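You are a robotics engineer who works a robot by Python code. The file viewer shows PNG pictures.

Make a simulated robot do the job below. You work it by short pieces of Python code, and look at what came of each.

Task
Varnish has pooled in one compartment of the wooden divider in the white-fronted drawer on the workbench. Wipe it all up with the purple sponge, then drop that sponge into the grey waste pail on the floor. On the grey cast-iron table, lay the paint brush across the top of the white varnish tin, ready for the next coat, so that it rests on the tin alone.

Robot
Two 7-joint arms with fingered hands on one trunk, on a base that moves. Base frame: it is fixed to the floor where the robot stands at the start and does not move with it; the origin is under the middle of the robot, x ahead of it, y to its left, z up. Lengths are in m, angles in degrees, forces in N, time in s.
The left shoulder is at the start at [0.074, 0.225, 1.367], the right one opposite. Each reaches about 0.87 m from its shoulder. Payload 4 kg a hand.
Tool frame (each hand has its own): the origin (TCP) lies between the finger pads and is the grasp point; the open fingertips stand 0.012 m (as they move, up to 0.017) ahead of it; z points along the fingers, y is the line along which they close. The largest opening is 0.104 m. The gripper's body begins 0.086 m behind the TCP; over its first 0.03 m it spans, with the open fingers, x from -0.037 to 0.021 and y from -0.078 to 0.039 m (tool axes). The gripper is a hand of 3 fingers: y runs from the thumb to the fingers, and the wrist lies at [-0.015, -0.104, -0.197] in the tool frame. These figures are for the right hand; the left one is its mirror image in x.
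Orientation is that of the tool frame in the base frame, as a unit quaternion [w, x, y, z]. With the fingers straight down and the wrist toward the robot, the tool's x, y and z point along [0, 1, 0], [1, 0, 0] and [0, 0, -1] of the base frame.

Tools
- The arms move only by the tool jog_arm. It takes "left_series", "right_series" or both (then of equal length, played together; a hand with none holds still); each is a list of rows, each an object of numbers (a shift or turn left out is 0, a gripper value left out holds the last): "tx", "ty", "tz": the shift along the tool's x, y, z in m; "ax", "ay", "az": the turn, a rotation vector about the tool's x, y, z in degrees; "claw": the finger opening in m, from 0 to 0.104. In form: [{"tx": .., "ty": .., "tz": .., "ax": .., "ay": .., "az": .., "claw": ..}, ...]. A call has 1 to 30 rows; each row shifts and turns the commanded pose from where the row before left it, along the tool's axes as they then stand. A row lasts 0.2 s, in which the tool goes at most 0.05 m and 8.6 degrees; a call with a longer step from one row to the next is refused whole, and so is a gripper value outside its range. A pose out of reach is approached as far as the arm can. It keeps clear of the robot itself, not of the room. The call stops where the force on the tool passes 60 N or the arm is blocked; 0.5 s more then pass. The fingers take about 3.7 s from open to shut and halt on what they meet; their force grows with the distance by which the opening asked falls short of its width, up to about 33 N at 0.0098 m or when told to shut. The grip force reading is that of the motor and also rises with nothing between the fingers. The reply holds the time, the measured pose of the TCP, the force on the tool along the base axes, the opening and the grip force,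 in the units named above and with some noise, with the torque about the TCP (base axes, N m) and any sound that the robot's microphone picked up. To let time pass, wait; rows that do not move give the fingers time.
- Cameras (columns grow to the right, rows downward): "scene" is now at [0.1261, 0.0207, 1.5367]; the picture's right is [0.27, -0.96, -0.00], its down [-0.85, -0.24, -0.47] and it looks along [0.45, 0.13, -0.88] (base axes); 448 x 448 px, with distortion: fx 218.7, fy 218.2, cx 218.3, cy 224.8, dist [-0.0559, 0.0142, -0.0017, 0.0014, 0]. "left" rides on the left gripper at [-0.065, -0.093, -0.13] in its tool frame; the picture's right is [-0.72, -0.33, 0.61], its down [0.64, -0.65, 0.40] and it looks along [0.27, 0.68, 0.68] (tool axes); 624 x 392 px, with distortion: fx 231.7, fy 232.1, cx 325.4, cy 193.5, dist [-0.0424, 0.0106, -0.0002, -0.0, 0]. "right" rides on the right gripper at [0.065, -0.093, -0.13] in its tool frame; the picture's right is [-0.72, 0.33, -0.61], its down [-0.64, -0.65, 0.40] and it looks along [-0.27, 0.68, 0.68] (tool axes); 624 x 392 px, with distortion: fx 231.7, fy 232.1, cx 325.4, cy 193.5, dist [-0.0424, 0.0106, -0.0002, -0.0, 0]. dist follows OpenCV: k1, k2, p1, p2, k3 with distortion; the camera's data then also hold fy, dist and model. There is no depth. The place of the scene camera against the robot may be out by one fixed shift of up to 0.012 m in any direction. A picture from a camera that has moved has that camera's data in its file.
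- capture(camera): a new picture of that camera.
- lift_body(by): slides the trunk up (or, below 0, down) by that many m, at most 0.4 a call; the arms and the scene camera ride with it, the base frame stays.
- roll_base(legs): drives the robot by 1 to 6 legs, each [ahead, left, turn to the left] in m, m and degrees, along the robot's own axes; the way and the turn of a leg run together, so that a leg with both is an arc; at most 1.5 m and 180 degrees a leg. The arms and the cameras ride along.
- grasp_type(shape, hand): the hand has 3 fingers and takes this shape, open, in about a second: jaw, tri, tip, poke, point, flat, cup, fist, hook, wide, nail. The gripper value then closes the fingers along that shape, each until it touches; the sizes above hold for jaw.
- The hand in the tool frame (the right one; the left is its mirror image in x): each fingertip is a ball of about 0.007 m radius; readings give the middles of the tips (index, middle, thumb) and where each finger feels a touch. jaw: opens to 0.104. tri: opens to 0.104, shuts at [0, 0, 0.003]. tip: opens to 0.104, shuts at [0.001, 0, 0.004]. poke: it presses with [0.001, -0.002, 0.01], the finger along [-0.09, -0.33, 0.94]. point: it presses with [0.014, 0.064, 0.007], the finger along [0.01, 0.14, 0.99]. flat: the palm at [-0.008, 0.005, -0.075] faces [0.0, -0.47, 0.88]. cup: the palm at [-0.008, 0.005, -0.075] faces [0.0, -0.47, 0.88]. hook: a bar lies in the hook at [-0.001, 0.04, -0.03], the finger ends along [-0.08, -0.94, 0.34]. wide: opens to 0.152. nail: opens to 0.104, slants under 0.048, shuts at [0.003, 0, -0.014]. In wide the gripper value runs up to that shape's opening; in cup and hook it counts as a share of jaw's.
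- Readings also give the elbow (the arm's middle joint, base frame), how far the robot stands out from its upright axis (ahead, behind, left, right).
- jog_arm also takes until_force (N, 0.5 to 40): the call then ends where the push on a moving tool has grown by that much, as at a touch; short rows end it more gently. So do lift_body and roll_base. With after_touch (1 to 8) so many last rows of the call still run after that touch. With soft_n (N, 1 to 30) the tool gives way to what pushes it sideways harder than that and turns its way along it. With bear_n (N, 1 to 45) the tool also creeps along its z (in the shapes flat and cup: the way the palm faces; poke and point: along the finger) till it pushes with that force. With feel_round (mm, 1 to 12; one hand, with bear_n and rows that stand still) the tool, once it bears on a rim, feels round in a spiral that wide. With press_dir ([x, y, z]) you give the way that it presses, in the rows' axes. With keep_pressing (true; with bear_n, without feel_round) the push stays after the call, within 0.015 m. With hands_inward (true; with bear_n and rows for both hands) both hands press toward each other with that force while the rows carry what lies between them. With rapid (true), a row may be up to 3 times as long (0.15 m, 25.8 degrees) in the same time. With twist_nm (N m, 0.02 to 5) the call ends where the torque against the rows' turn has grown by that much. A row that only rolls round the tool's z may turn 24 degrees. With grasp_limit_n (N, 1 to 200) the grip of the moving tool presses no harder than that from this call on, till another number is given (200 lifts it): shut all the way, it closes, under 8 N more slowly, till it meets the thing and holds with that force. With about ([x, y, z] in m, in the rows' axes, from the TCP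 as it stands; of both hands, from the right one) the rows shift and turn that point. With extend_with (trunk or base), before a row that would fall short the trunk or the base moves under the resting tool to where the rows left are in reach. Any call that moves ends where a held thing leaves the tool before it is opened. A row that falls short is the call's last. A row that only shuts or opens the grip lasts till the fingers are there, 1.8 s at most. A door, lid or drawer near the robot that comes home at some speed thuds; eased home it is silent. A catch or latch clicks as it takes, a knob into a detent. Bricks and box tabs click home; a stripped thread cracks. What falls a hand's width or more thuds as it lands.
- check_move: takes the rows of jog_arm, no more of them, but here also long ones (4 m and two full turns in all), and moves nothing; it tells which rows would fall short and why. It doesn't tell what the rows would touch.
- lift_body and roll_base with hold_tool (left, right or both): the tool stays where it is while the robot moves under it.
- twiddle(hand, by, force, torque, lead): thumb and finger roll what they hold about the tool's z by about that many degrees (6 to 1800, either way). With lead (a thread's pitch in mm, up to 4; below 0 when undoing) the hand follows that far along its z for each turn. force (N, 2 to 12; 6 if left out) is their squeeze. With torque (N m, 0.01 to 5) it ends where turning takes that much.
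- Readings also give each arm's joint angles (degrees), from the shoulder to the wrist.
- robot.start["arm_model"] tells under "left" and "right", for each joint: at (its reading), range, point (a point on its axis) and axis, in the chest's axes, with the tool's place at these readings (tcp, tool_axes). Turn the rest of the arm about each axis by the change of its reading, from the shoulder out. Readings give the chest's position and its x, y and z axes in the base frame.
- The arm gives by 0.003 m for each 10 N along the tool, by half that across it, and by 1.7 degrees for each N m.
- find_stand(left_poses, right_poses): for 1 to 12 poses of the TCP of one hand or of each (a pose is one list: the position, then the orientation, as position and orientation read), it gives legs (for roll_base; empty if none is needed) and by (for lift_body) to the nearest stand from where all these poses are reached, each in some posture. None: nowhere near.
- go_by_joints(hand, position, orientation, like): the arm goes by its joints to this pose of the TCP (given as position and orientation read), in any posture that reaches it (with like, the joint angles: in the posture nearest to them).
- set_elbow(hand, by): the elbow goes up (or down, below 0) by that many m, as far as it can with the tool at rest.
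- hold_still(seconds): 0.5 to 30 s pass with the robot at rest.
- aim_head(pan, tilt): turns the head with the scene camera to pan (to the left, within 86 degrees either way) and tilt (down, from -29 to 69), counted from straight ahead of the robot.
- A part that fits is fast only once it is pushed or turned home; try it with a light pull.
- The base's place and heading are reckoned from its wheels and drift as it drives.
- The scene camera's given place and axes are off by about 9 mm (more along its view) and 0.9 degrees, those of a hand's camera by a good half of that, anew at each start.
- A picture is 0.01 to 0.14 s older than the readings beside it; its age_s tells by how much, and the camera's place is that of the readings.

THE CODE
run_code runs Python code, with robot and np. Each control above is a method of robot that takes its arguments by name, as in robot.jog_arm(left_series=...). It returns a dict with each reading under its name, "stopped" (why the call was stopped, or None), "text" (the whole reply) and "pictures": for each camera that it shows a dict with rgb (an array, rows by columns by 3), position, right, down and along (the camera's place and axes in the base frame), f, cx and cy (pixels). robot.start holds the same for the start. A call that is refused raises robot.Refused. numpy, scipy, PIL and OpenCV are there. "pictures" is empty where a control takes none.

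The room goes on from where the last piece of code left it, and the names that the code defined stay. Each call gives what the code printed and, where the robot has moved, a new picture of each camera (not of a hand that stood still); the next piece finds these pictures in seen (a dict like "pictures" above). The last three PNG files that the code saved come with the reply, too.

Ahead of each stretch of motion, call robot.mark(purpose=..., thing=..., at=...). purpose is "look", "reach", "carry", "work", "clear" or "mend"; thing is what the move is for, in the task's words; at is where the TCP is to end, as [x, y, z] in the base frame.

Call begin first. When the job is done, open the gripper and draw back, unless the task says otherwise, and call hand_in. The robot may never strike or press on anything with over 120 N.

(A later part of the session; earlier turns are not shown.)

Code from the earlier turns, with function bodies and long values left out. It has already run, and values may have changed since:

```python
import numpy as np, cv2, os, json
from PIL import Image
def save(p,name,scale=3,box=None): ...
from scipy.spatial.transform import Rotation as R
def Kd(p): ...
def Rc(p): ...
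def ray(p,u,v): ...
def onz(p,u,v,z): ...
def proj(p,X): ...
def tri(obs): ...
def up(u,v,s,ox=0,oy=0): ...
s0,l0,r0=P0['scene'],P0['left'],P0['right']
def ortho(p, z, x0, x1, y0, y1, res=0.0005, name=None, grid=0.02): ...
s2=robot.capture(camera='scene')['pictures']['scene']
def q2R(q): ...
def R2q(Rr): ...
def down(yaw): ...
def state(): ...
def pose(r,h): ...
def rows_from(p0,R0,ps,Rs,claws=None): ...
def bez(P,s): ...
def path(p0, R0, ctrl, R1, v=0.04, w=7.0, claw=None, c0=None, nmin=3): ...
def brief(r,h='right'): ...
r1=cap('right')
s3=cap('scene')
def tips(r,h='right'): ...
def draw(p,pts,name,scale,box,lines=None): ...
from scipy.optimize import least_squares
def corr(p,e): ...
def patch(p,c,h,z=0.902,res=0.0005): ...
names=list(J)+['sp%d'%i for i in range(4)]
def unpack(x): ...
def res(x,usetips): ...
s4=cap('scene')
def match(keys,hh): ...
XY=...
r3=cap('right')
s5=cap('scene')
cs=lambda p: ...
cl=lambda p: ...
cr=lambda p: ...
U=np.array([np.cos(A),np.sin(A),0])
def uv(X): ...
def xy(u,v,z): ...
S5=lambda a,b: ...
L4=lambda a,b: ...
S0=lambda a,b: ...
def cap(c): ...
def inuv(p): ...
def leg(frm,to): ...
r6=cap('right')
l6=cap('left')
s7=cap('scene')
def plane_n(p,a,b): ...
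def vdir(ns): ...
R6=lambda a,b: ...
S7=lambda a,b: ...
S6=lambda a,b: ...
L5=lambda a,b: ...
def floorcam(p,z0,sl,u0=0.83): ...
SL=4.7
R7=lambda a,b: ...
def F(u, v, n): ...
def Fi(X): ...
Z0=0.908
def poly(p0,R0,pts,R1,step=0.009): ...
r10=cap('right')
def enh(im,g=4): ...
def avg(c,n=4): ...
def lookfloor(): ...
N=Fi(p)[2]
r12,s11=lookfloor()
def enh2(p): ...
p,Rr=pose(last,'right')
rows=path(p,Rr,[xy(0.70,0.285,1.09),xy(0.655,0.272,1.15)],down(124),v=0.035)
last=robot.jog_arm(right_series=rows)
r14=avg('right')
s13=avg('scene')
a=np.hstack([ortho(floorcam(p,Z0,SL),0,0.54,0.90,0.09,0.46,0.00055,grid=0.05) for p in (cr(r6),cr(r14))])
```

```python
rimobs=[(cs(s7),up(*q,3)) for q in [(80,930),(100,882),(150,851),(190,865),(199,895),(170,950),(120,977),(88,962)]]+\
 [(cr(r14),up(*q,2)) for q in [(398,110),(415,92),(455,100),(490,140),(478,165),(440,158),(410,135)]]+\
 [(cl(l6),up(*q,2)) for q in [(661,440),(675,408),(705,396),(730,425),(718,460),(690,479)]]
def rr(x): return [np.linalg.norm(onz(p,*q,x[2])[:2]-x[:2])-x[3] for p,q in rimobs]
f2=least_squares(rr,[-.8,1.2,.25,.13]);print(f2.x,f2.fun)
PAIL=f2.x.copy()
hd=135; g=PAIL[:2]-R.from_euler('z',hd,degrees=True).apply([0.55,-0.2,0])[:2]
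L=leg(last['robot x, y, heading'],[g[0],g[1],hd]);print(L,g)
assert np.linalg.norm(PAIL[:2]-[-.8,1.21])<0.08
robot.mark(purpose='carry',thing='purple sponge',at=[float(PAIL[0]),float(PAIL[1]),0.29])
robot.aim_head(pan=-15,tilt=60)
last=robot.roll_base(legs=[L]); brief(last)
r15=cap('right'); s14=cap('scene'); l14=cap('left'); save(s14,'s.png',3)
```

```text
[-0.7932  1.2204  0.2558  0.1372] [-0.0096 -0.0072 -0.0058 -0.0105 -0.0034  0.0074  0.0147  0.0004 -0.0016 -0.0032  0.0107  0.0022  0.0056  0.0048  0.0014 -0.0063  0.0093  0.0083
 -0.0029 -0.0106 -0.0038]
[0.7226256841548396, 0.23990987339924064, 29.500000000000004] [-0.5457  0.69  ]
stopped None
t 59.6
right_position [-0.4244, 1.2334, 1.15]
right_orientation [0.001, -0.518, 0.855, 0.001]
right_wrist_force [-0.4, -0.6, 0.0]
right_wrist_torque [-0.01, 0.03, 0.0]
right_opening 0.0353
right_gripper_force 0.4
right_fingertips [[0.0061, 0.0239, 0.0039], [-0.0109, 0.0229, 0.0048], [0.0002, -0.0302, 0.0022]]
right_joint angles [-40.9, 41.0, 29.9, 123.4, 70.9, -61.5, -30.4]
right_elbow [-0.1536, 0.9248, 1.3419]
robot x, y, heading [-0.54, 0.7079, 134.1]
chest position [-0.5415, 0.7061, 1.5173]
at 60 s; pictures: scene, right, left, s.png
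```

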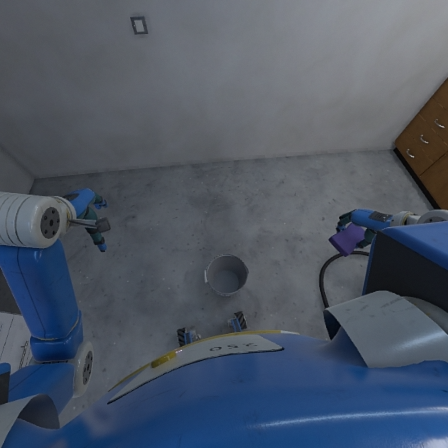

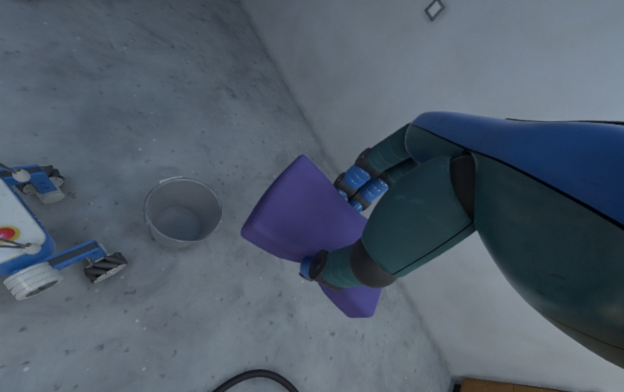

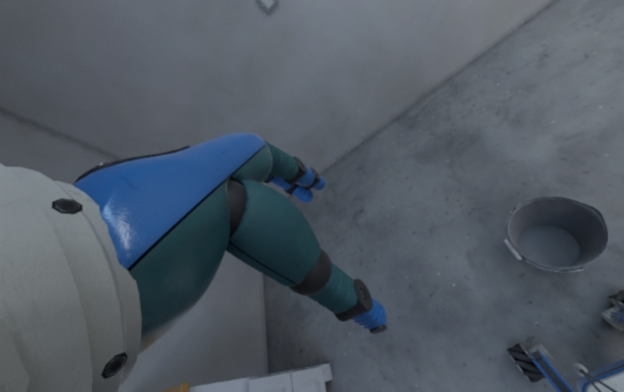

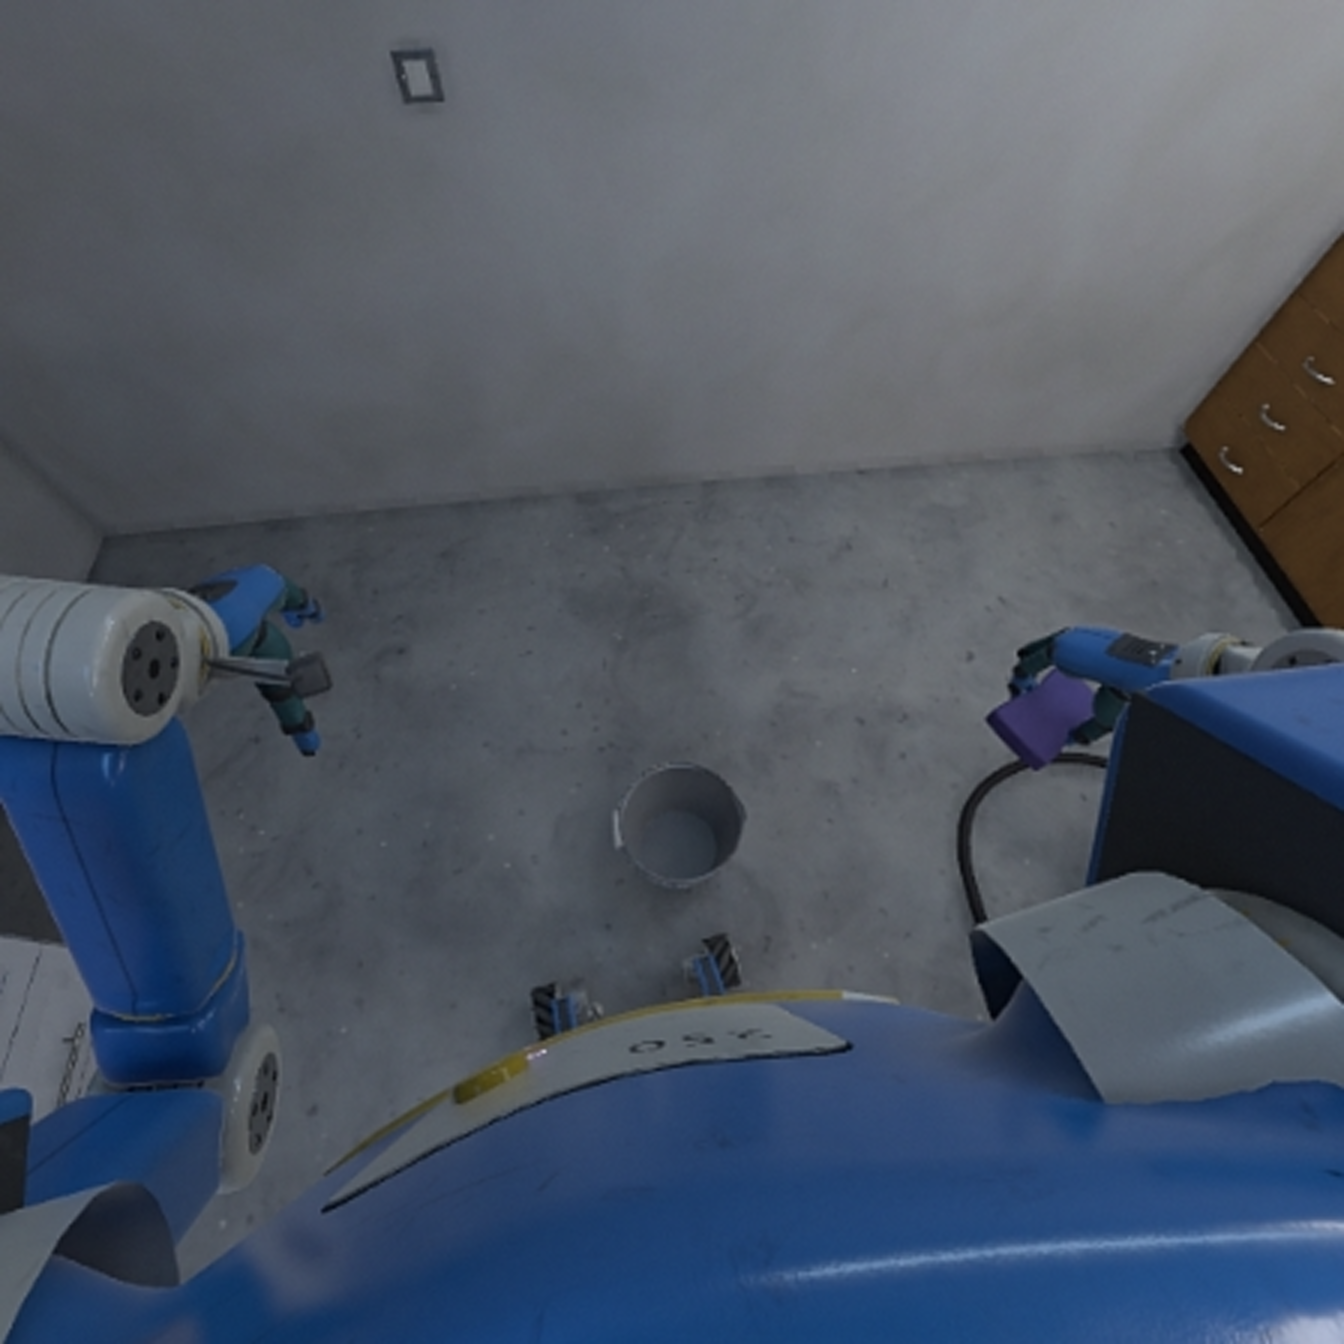

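```python
rimobs=[(cs(s14),up(*q,3)) for q in [(622,825),(640,781),(682,764),(725,783),(741,825),(722,866),(680,882),(638,864)]]+\
 [(cr(r15),q) for q in [(145,208),(157,186),(182,178),(210,191),(222,212),(210,234),(185,242),(157,231)]]+\
 [(cl(l14),q) for q in [(508,228),(521,205),(550,197),(586,208),(606,236),(592,260),(560,270),(524,257)]]
f2=least_squares(rr,PAIL);print(f2.x,f2.fun)
assert np.linalg.norm(f2.x[:2]-PAIL[:2])<0.06
PAIL=f2.x.copy()
p,Rr=pose(last,'right')
tg=np.array([PAIL[0],PAIL[1],0.87])
rows=path(p,Rr,[(p+tg)/2+[0,0,0.06],tg],down(140),v=0.045)
c=robot.check_move(right_series=rows)['text'];print(c)
assert 'every row is in reach' in c
last=robot.jog_arm(right_series=rows); brief(last); print(uv(last['right_elbow']),last['stands out'])
if last['stopped'] is None and uv(last['right_elbow'])[0]<0.36:
    last=robot.lift_body(by=-0.4); print(last['stopped'])
    if last['stopped'] is None: last=robot.lift_body(by=-0.19); brief(last)
r16=cap('right'); s15=cap('scene'); save(s15,'s.png',2)
```

```text
[-0.7889  1.2246  0.2286  0.1397] [ 0.0025 -0.005  -0.0071 -0.0084 -0.0056  0.0011  0.0082  0.0094  0.0013  0.0028  0.0037 -0.0079  0.0053  0.0037  0.0015 -0.0033 -0.0041  0.0072
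  0.0113  0.0045 -0.0019 -0.0088 -0.0037 -0.007 ]
every row is in reach
right fingertips at the last pose, as now bent (base frame): [[-0.81, 1.235, 0.865], [-0.799, 1.247, 0.864], [-0.764, 1.204, 0.866]]
stopped None
t 63.1
right_position [-0.7885, 1.2223, 0.8688]
right_orientation [0.0, -0.425, 0.905, -0.001]
right_wrist_force [-0.2, -0.3, 0.0]
right_wrist_torque [0.02, -0.01, 0.01]
right_opening 0.0353
right_gripper_force 1.2
right_fingertips [[0.0061, 0.0239, 0.0039], [-0.0109, 0.0229, 0.0048], [0.0002, -0.0302, 0.0022]]
right_joint angles [11.0, 11.6, -19.4, 61.4, 5.8, -32.2, 15.5]
right_elbow [-0.4558, 1.0139, 1.2128]
robot x, y, heading [-0.5401, 0.7079, 134.1]
chest position [-0.5431, 0.7055, 1.5164]
** right joints allow a turn about the tool's z of [40.0, -20.0]
[0.2158 1.0905 1.2128] [0.605, 0.338, 0.348, 0.345]
None
stopped None
t 71.2
right_position [-0.7887, 1.2213, 0.2778]
right_orientation [0.001, -0.425, 0.905, -0.002]
right_wrist_force [0.6, 1.7, 0.1]
right_wrist_torque [-0.01, -0.01, 0.0]
right_opening 0.0353
right_gripper_force 0.3
right_fingertips [[0.0061, 0.0239, 0.0039], [-0.0109, 0.0229, 0.0048], [0.0002, -0.0302, 0.0022]]
right_joint angles [10.9, 11.6, -19.3, 61.6, 5.8, -32.4, 15.3]
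right_elbow [-0.4577, 1.012, 0.6227]
robot x, y, heading [-0.5401, 0.7079, 134.1]
chest position [-0.5417, 0.7045, 0.9243]
at 71 s; pictures: scene, right, left, s.png
```

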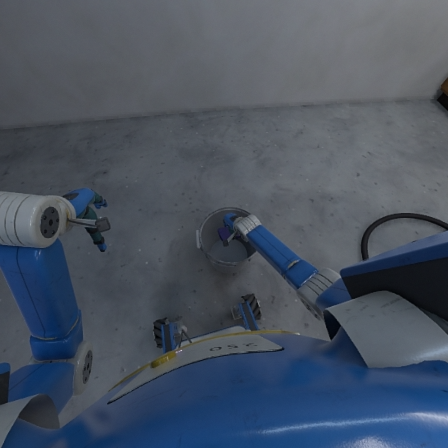

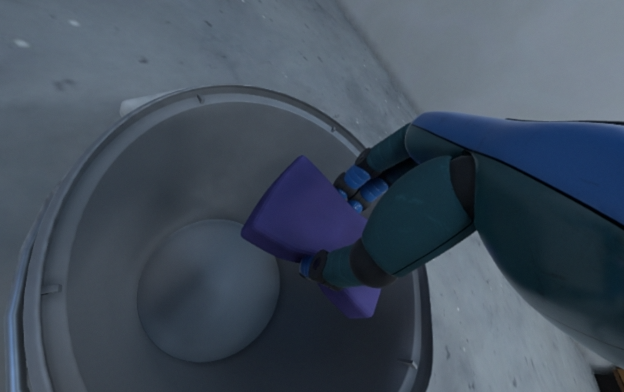

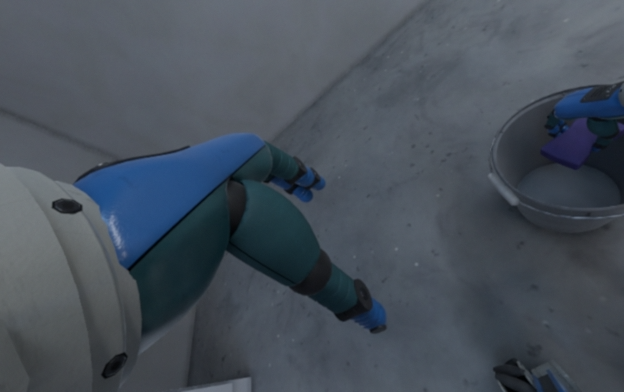

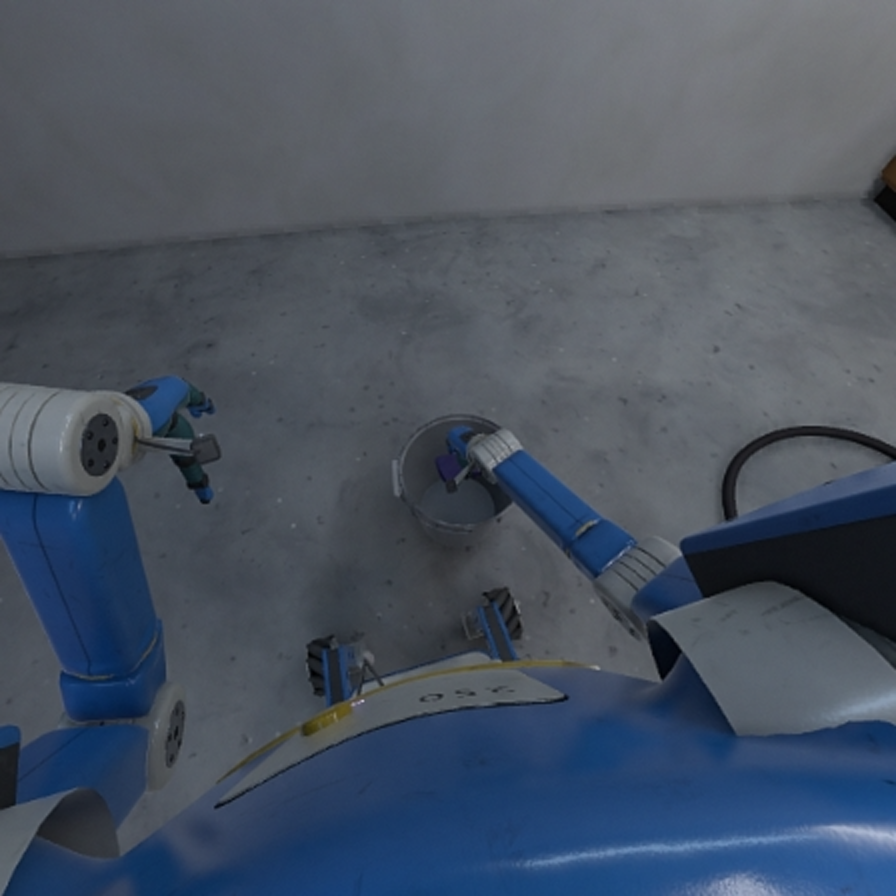

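```python
robot.mark(purpose='clear',thing='purple sponge',at=last['right_position'])
last=robot.jog_arm(right_series=[{'claw':0.078},{}]); brief(last)
# meanwhile: brush and tin from the start pictures
for k in (s0,s2,s3,s4,s5): k['hd']=0
TZ=0.881
a=np.hstack([ortho(p,TZ+0.012,0.66,0.88,-0.30,-0.04,0.0005) for p in (cs(s0),cr(r0),cl(l0))]);Image.fromarray(a).save('a.png')
b=np.hstack([cv2.resize(s0['rgb'][145:195,342:392],None,fx=9,fy=9,interpolation=cv2.INTER_CUBIC),cv2.resize(s4['rgb'][158:208,298:348],None,fx=9,fy=9,interpolation=cv2.INTER_CUBIC),cv2.resize(s2['rgb'][245:295,38:88],None,fx=9,fy=9,interpolation=cv2.INTER_CUBIC)]);Image.fromarray(b).save('b.png')
b=np.hstack([cv2.resize(p['rgb'][250:385,380:540],None,fx=4,fy=4,interpolation=cv2.INTER_CUBIC) for p in (r1,r3)]);Image.fromarray(b).save('c.png')
```

```text
stopped None
t 72.6
right_position [-0.789, 1.2212, 0.2776]
right_orientation [0.001, -0.425, 0.905, -0.002]
right_wrist_force [0.5, -0.3, 0.4]
right_wrist_torque [0.0, -0.02, 0.0]
right_opening 0.078
right_gripper_force 0.0
right_fingertips [[0.0059, 0.0453, 0.0044], [-0.0115, 0.0461, 0.0041], [-0.0002, -0.0468, 0.003]]
right_joint angles [10.9, 11.6, -19.3, 61.5, 5.8, -32.3, 15.3]
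right_elbow [-0.4577, 1.012, 0.6227]
robot x, y, heading [-0.54, 0.7079, 134.1]
chest position [-0.5417, 0.7046, 0.9243]
** left_mean force [-0.21, -0.01, 0.09]
** right_mean force [0.08, 0.02, -0.11]
** right joints allow a turn about the tool's z of [40.0, -20.0]
at 73 s; pictures: scene, right, a.png, b.png, c.png
```

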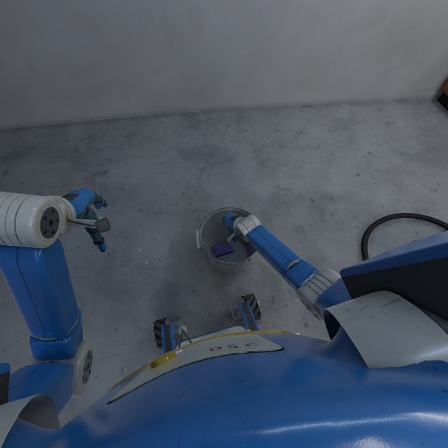

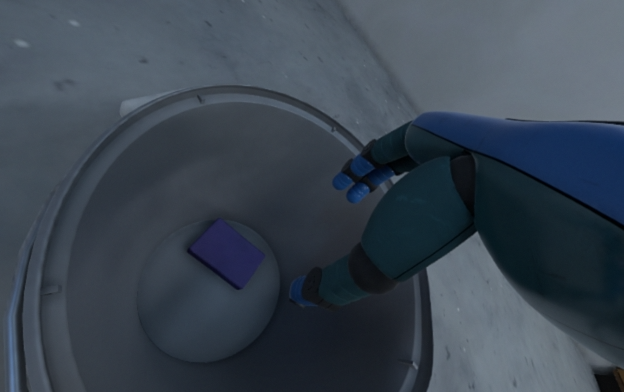

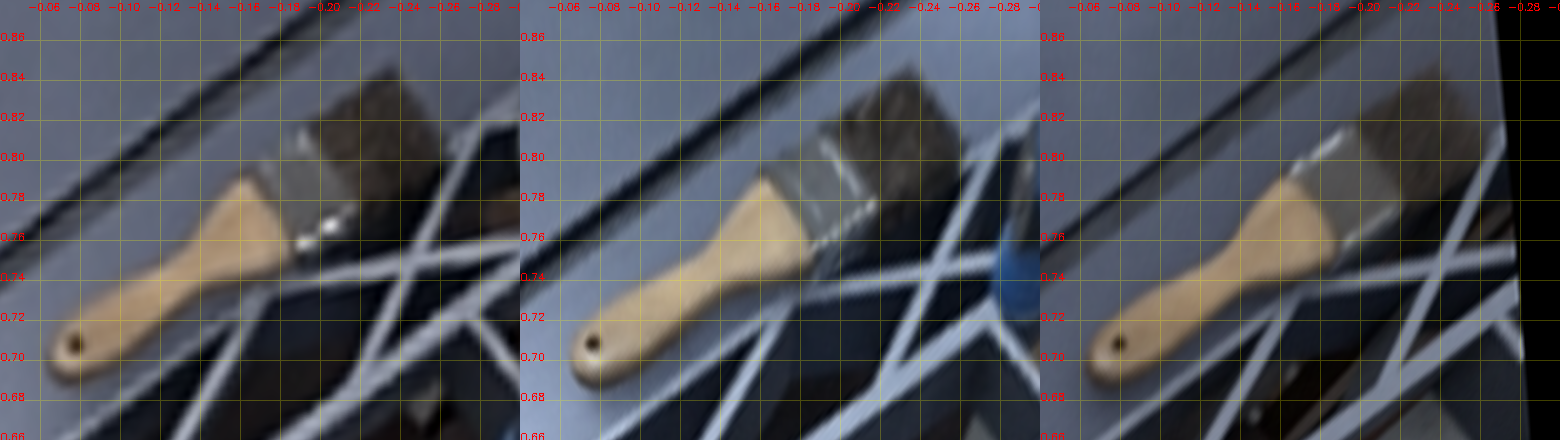

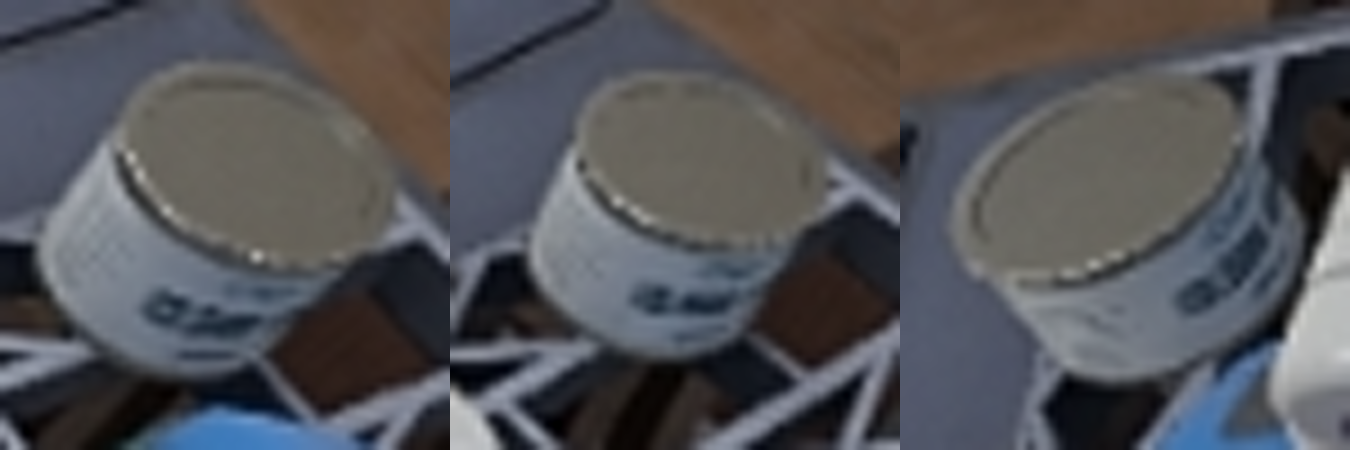

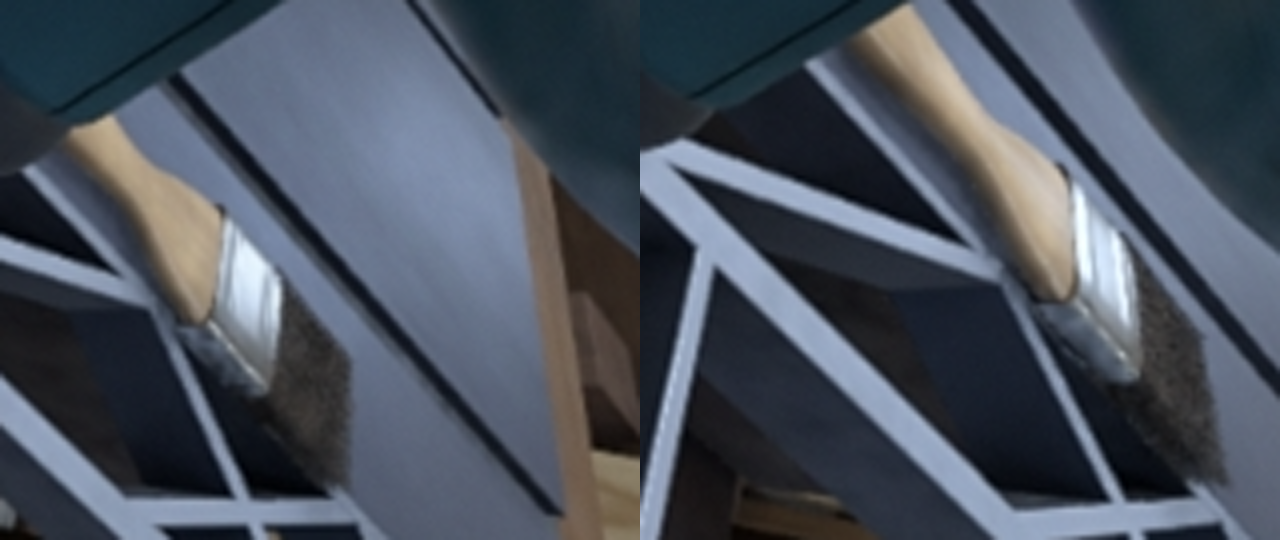

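```python
l15=cap('left')
X,e=tri([(cl(l14),331,365),(cl(l15),251,378)]);print('white thing',uv(X),e, uv(onz(cl(l14),329,390,0)))
tinobs=[(cs(s0),up(*q,9,342,145)) for q in [(118,130),(145,80),(215,61),(300,80),(372,135),(396,200),(365,252),(290,268),(200,235),(135,180)]]+\
 [(cs(s2),up(q[0]-900,q[1],9,38,245)) for q in [(950,220),(1000,140),(1090,85),(1170,72),(1230,100),(1235,165),(1160,235),(1060,280),(985,275)]]
botobs=[(cs(s0),up(*q,9,342,145)) for q in [(36,260),(65,325),(130,372),(200,382)]]+[(cs(s2),up(q[0]-900,q[1],9,38,245)) for q in [(1110,388),(1200,355),(1280,290)]]
f3=least_squares(lambda x:[np.linalg.norm(onz(p,*q,x[2])[:2]-x[:2])-x[3] for p,q in tinobs]+[np.linalg.norm(onz(p,*q,TZ)[:2]-x[:2])-x[3] for p,q in botobs],[.8,-.35,.98,.055]);print('tin',f3.x,np.abs(f3.fun).max())
TIN0=f3.x.copy()
def rob(v,r=None):
    x,y,hh=(r or last)['robot x, y, heading']; return R.from_euler('z',hh,degrees=True).apply(v)+[x,y,0]
tg=rob([0.45,-0.21,1.06])
robot.mark(purpose='clear',thing='grey waste pail',at=[float(x) for x in tg])
last=robot.lift_body(by=0.4)
p,Rr=pose(last,'right')
rows=path(p,Rr,[tg],down(143),v=0.045,claw=0.072)
c=robot.check_move(right_series=rows)['text'];print(c)
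assert 'every row is in reach' in c
last=robot.jog_arm(right_series=rows); brief(last); print(last['stands out'],last['left_position'],last['left_elbow'])
```

```text
white thing [-1.2457  1.3075  0.0133] [0.0012, 0.0012] [-1.3063  1.1907  0.    ]
tin [ 0.8267 -0.3607  0.9543  0.0569] 0.0053288557639316544
every row is in reach
right fingertips at the last pose, as now bent (base frame): [[-0.742, 1.201, 1.056], [-0.732, 1.214, 1.056], [-0.664, 1.149, 1.056]]
stopped None
t 80.9
right_position [-0.7016, 1.1776, 1.0601]
right_orientation [-0.001, -0.443, 0.897, 0.001]
right_wrist_force [0.0, -0.5, 0.1]
right_wrist_torque [0.02, 0.0, 0.02]
right_opening 0.0697
right_gripper_force 0.1
right_fingertips [[0.0062, 0.0434, 0.0042], [-0.0112, 0.0425, 0.0038], [0.0003, -0.0434, 0.0029]]
right_joint angles [6.5, 27.4, -4.1, 138.1, 25.3, -100.4, 19.0]
right_elbow [-0.3759, 1.0589, 1.0482]
robot x, y, heading [-0.54, 0.7079, 134.1]
chest position [-0.543, 0.7055, 1.3262]
** right joints allow a turn about the tool's z of [30.0, -230.0]
[0.525, 0.338, 0.347, 0.44] [-0.9733, 0.8999, 1.0828] [-0.8623, 0.6246, 1.0252]
at 81 s; pictures: scene, right, left
```

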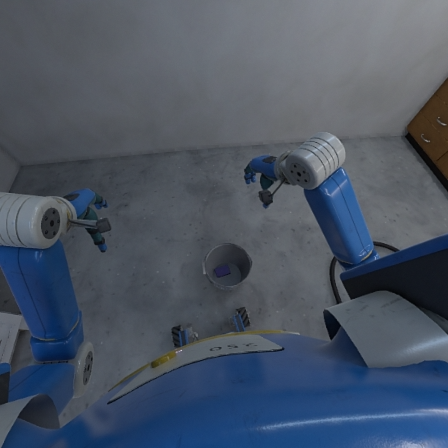

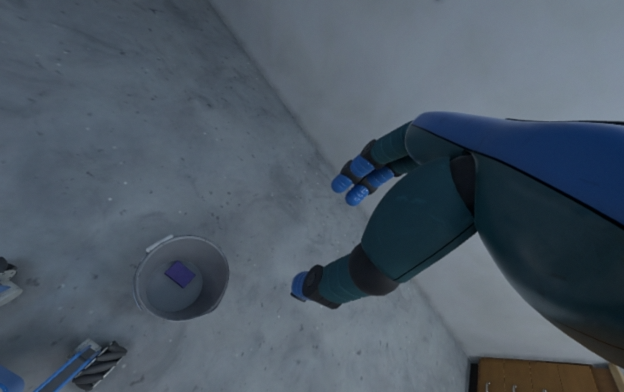

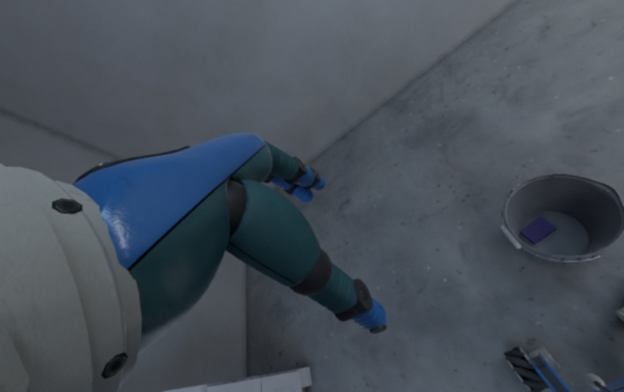

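```python
def sim(st,legs):
    x,y,hh=st; out=[]
    for a,l,t in legs:
        for i in range(40):
            m=np.radians(hh+t/80); x+=(a*np.cos(m)-l*np.sin(m))/40; y+=(a*np.sin(m)+l*np.cos(m))/40; hh+=t/40; out.append((x,y,hh))
    return out
st=last['robot x, y, heading']
W=[st,[*xy(-0.19,0.62,0)[:2],75],[*xy(-0.21,0.30,0)[:2],-10]]
legs=[leg(a,b) for a,b in zip(W[:-1],W[1:])];print(legs)
key=np.array([[0.53,0.2,0],[0.53,-0.23,0],[0.15,-0.44,0],[0.3,-0.25,0],[0.3,0.25,0],[-0.34,-0.25,0],[-0.34,0.25,0]])
T=np.array([R.from_euler('z',hh,degrees=True).apply(key)+[x,y,0] for x,y,hh in sim(st,legs)])
print((T@U).max(0),(T@U).min(),np.linalg.norm(T[:,3:,:2]-PAIL[:2],axis=2).min())
assert (T@U).max()<0.43
robot.mark(purpose='reach',thing='paint brush',at=[0.778,-0.185,0.895])
last=robot.roll_base(legs=legs); brief(last)
s16=cap('scene'); save(s16,'s.png',3)
```

```text
[[-0.3232237085908842, 0.055832915463194424, -59.1], [-0.004155356143829706, -0.3520053391355705, -85.0]]
[ 0.4175  0.4272  0.4114  0.2666  0.2168  0.2604 -0.2356] -0.6267441264850043 0.2696382811854697
stopped None
t 87.4
right_position [0.0639, -0.1781, 1.0594]
right_orientation [0.001, 0.716, 0.698, 0.003]
right_wrist_force [0.2, -0.3, 0.4]
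right_wrist_torque [0.03, -0.01, 0.0]
right_opening 0.0697
right_gripper_force 0.1
right_fingertips [[0.0062, 0.0434, 0.0042], [-0.0112, 0.0425, 0.0038], [0.0003, -0.0434, 0.0029]]
right_joint angles [6.6, 27.5, -4.2, 138.2, 25.4, -100.2, 18.7]
right_elbow [-0.2735, -0.2706, 1.0485]
robot x, y, heading [-0.3388, 0.1171, -10.3]
chest position [-0.3404, 0.1128, 1.3267]
** cut short leg 2
at 87 s; pictures: scene, right, left, s.png
```

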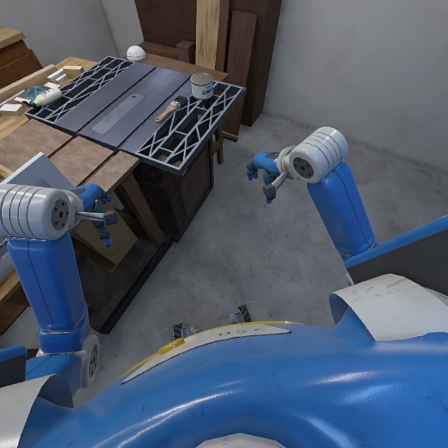

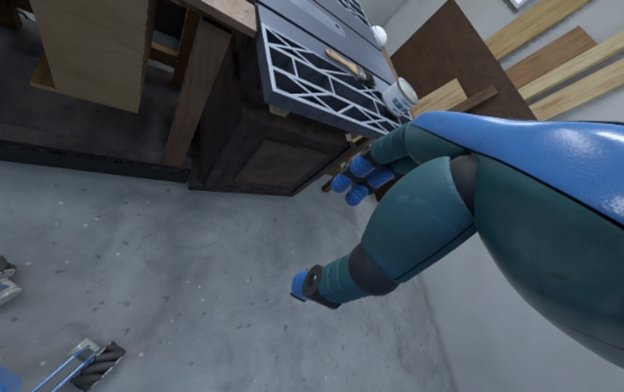

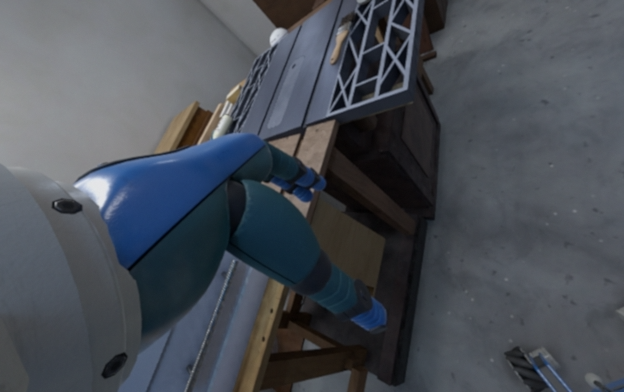

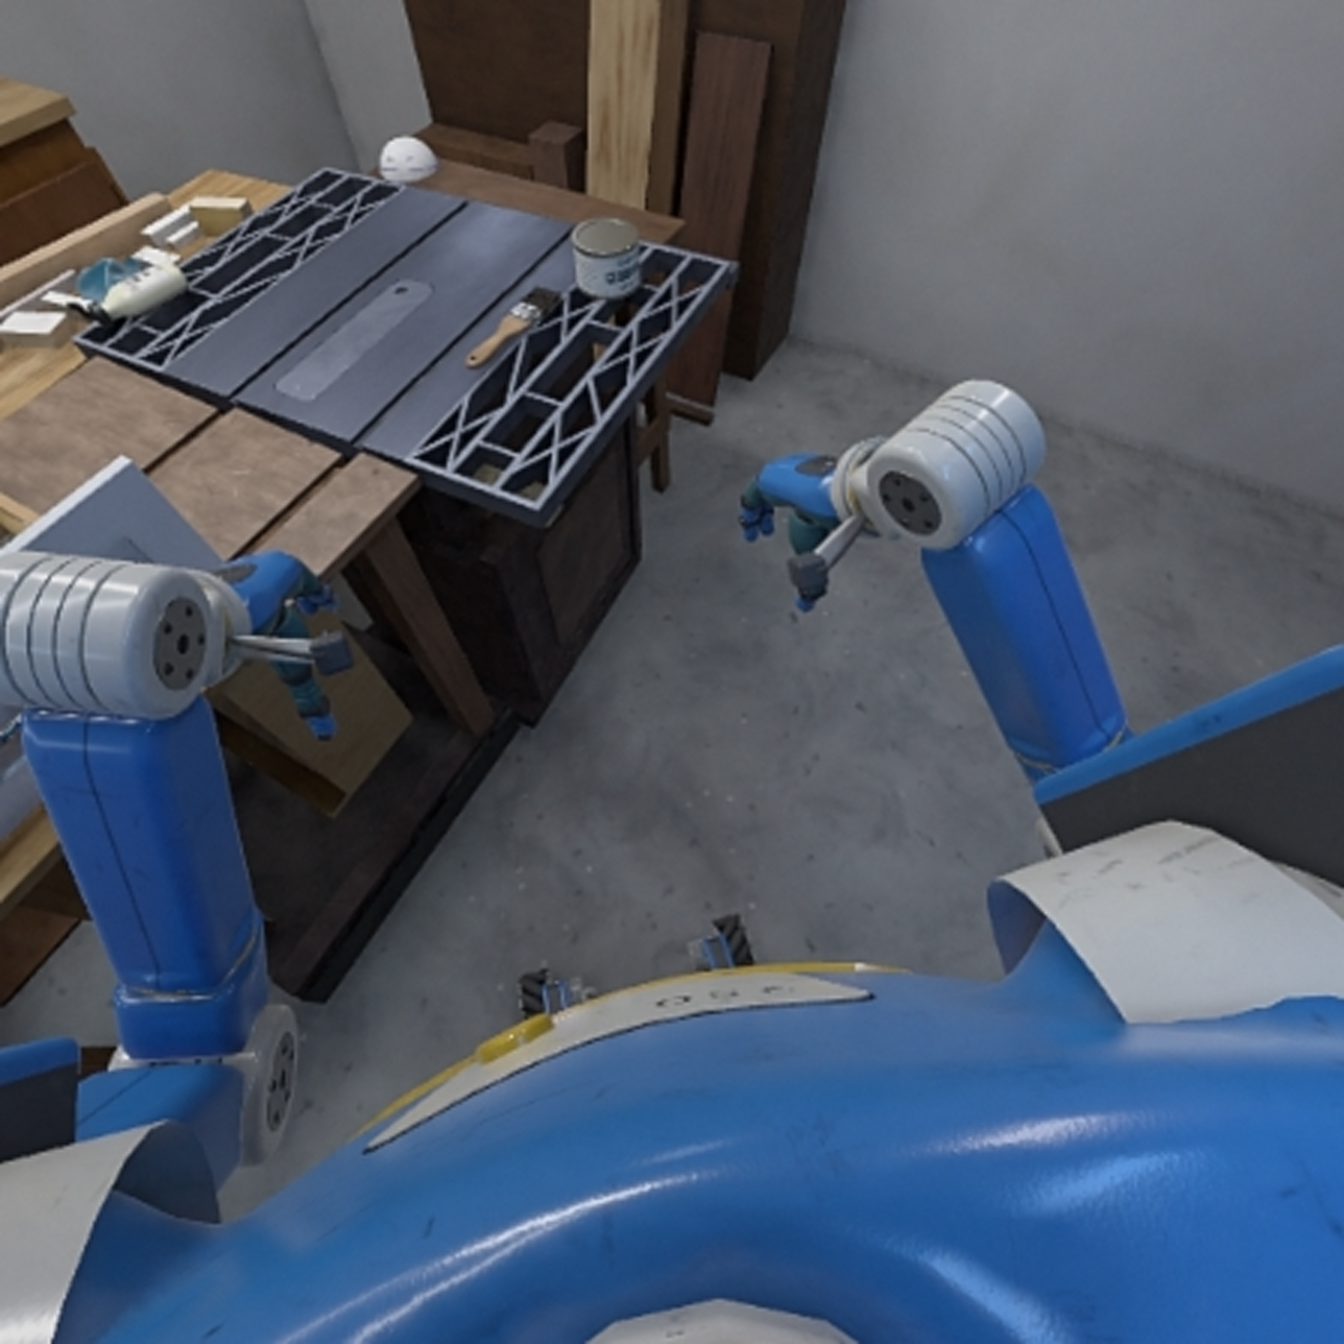

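```python
print(last['text'])
print('corner',onz(cs(s16),*up(538,511,3),TZ),XY[names.index('corner')],'hole',onz(cs(s16),*up(402,291,3),TZ),XY[names.index('hole')])
print('front top',uv(onz(cs(s16),*up(130,459,3),1.075)))
print(W)
```

```text
t: 87.4
left_position: [0.1208, 0.2057, 1.084]
left_orientation: [-0.001, 0.768, 0.641, 0.0]
left_wrist_force: [-0.4, -0.1, 0.4]
left_wrist_torque: [0.04, 0.0, 0.0]
left_opening: 0.1036
left_gripper_force: 0.0
left_shape: jaw
left_fingertips: [[-0.0059, 0.0582, 0.0027], [0.0108, 0.0585, 0.0043], [0.0003, -0.0587, 0.0022]]
left_joint angles: [11.6, 12.5, -9.2, 141.6, 5.8, -114.2, 19.1]
left_elbow: [-0.1279, 0.3659, 1.0259]
right_position: [0.0639, -0.1781, 1.0594]
right_orientation: [0.001, 0.716, 0.698, 0.003]
right_wrist_force: [0.2, -0.3, 0.4]
right_wrist_torque: [0.03, -0.01, 0.0]
right_opening: 0.0697
right_gripper_force: 0.1
right_shape: jaw
right_fingertips: [[0.0062, 0.0434, 0.0042], [-0.0112, 0.0425, 0.0038], [0.0003, -0.0434, 0.0029]]
right_joint angles: [6.6, 27.5, -4.2, 138.2, 25.4, -100.2, 18.7]
right_elbow: [-0.2735, -0.2706, 1.0485]
trunk travel left (down, up): [-0.742, 0.198]
robot x, y, heading: [-0.3388, 0.1171, -10.3]
stands out: [0.524, 0.335, 0.346, 0.442]
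chest position: [-0.3404, 0.1128, 1.3267]
chest axes: [[0.9839, -0.1789, -0.0009], [0.1789, 0.9839, 0.0023], [0.0005, -0.0024, 1.0]]
head pan, tilt: [-15.0, 59.9]
cut short: leg 2
corner [ 0.3904 -0.0399  0.881 ] [ 0.3817 -0.056 ] hole [ 0.9867 -0.0071  0.881 ] [ 0.9738 -0.0289]
front top [0.5731 0.0148 1.075 ]
[[-0.54, 0.7079, 134.1], [np.float64(-0.5140286080408862), np.float64(0.39531581060659465), 75], [np.float64(-0.34496118880580007), np.float64(0.1228892925266037), -10]]
at 87 s; pictures: none, as the robot has not moved
```

```python
st=last['robot x, y, heading']
g=xy(-0.02,-0.45,0)+[0.01,0.018,0]
legs=[leg(st,[g[0],g[1],25])];print(legs)
tr=sim(st,legs)
print([uv([x,y,0])[:2].round(2).tolist() for x,y,_ in tr[::8]])
last=robot.roll_base(legs=legs); brief(last)
s17=avg('scene'); r17=avg('right'); l17=avg('left'); st17=last
save(s17,'s.png',3);save(r17,'r.png',2);save(l17,'l.png',2)
```

```text
[[0.5356457946198842, -0.5582417706703326, 35.3]]
[[-0.21, 0.27], [-0.2, 0.12], [-0.18, -0.03], [-0.13, -0.18], [-0.07, -0.32]]
stopped None
t 92.3
right_position [0.7575, -0.3735, 1.0586]
right_orientation [0.001, 0.474, 0.881, 0.002]
right_wrist_force [0.5, 0.5, 0.2]
right_wrist_torque [-0.01, 0.0, -0.02]
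right_opening 0.0697
right_gripper_force 0.0
right_fingertips [[0.0062, 0.0434, 0.0042], [-0.0112, 0.0425, 0.0038], [0.0003, -0.0434, 0.0029]]
right_joint angles [6.5, 27.6, -4.1, 138.2, 25.5, -100.1, 18.6]
right_elbow [0.5329, -0.6455, 1.0473]
robot x, y, heading [0.2563, -0.3652, 24.6]
chest position [0.2602, -0.3661, 1.3266]
at 92 s; pictures: scene, right, left, s.png, r.png, l.png
```

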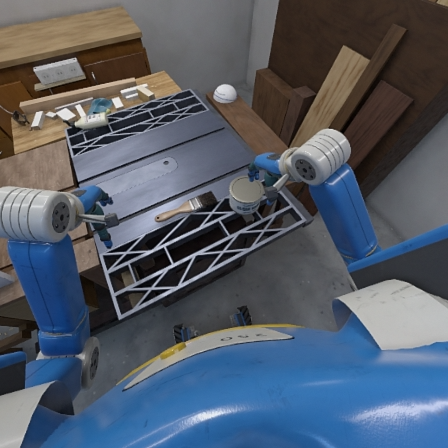

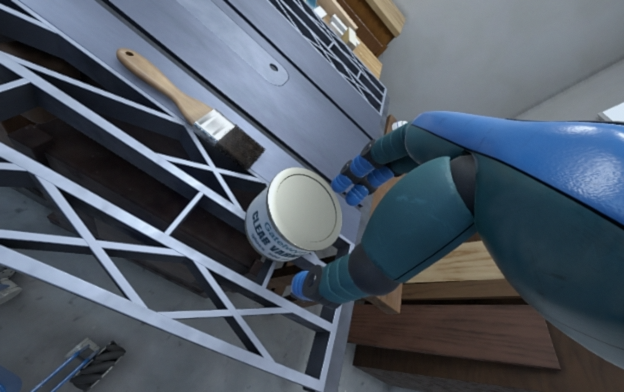

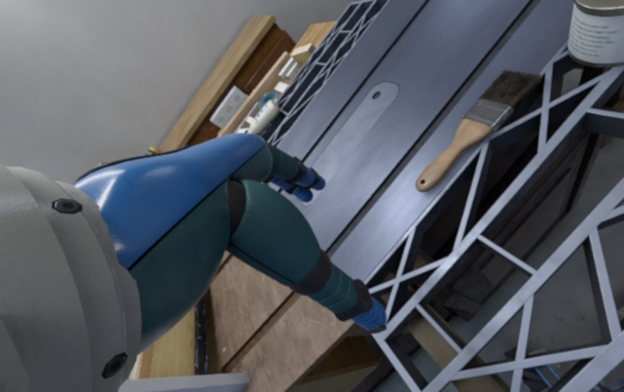

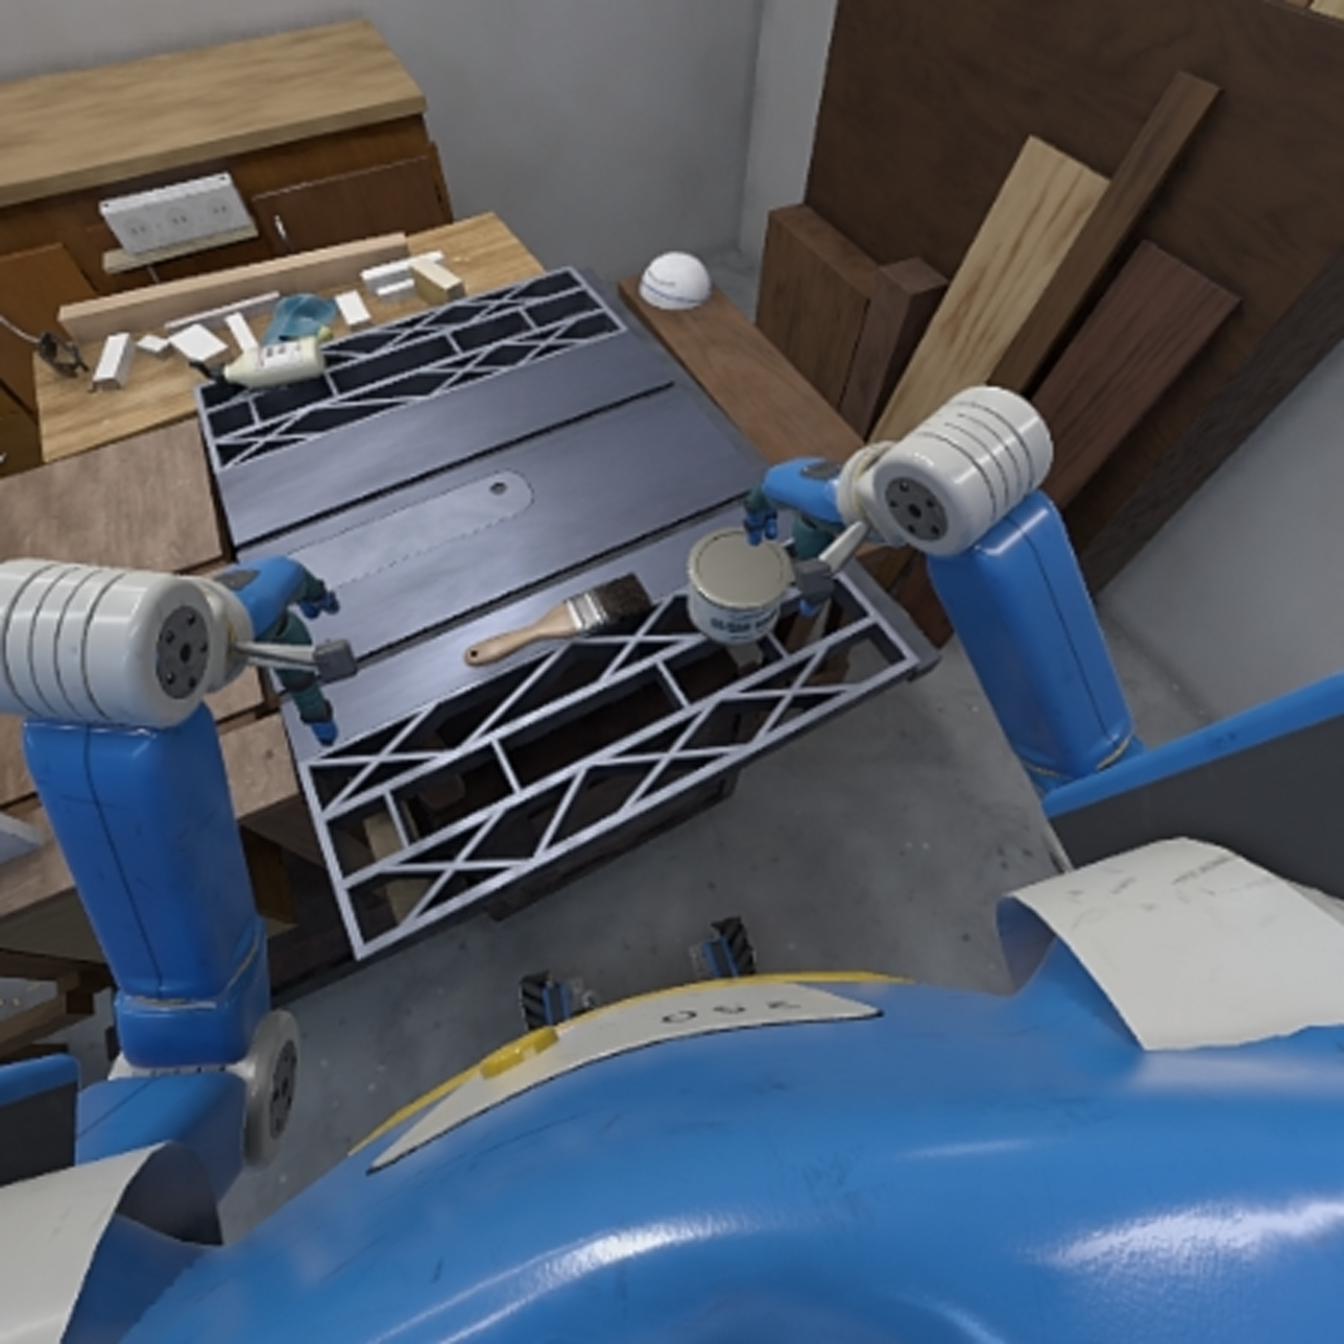

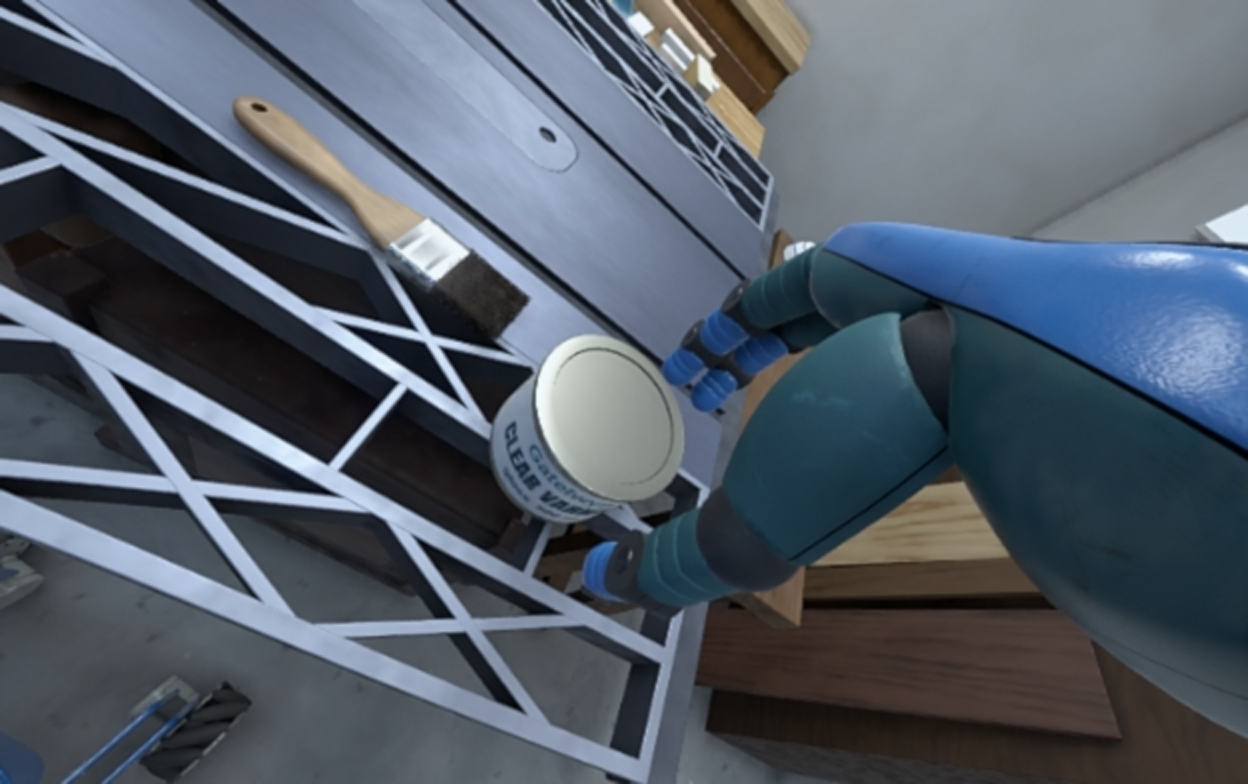

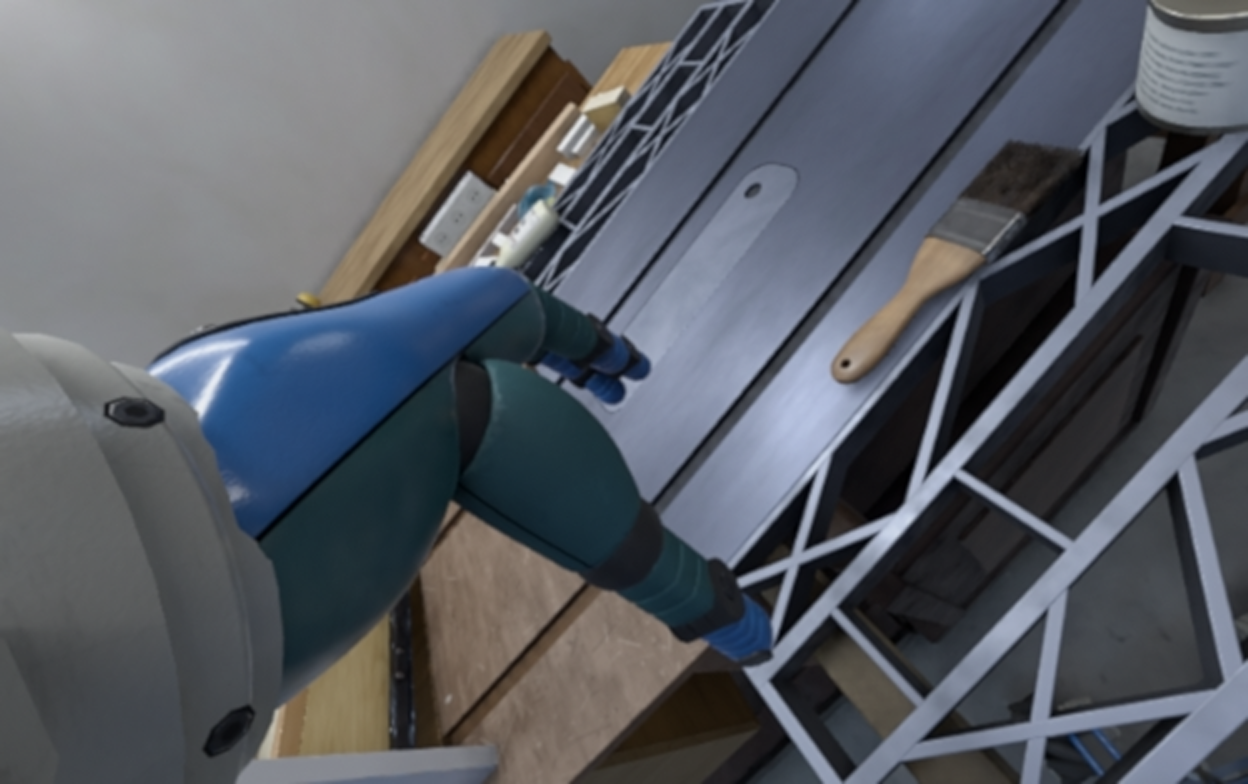

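```python
save(r17,'r.png',6,(105,35,355,275))
save(l17,'l.png',6,(400,0,624,205))
save(s17,'s.png',10,(145,165,275,235))
```

```text
at 92 s; pictures: r.png, l.png, s.png
```

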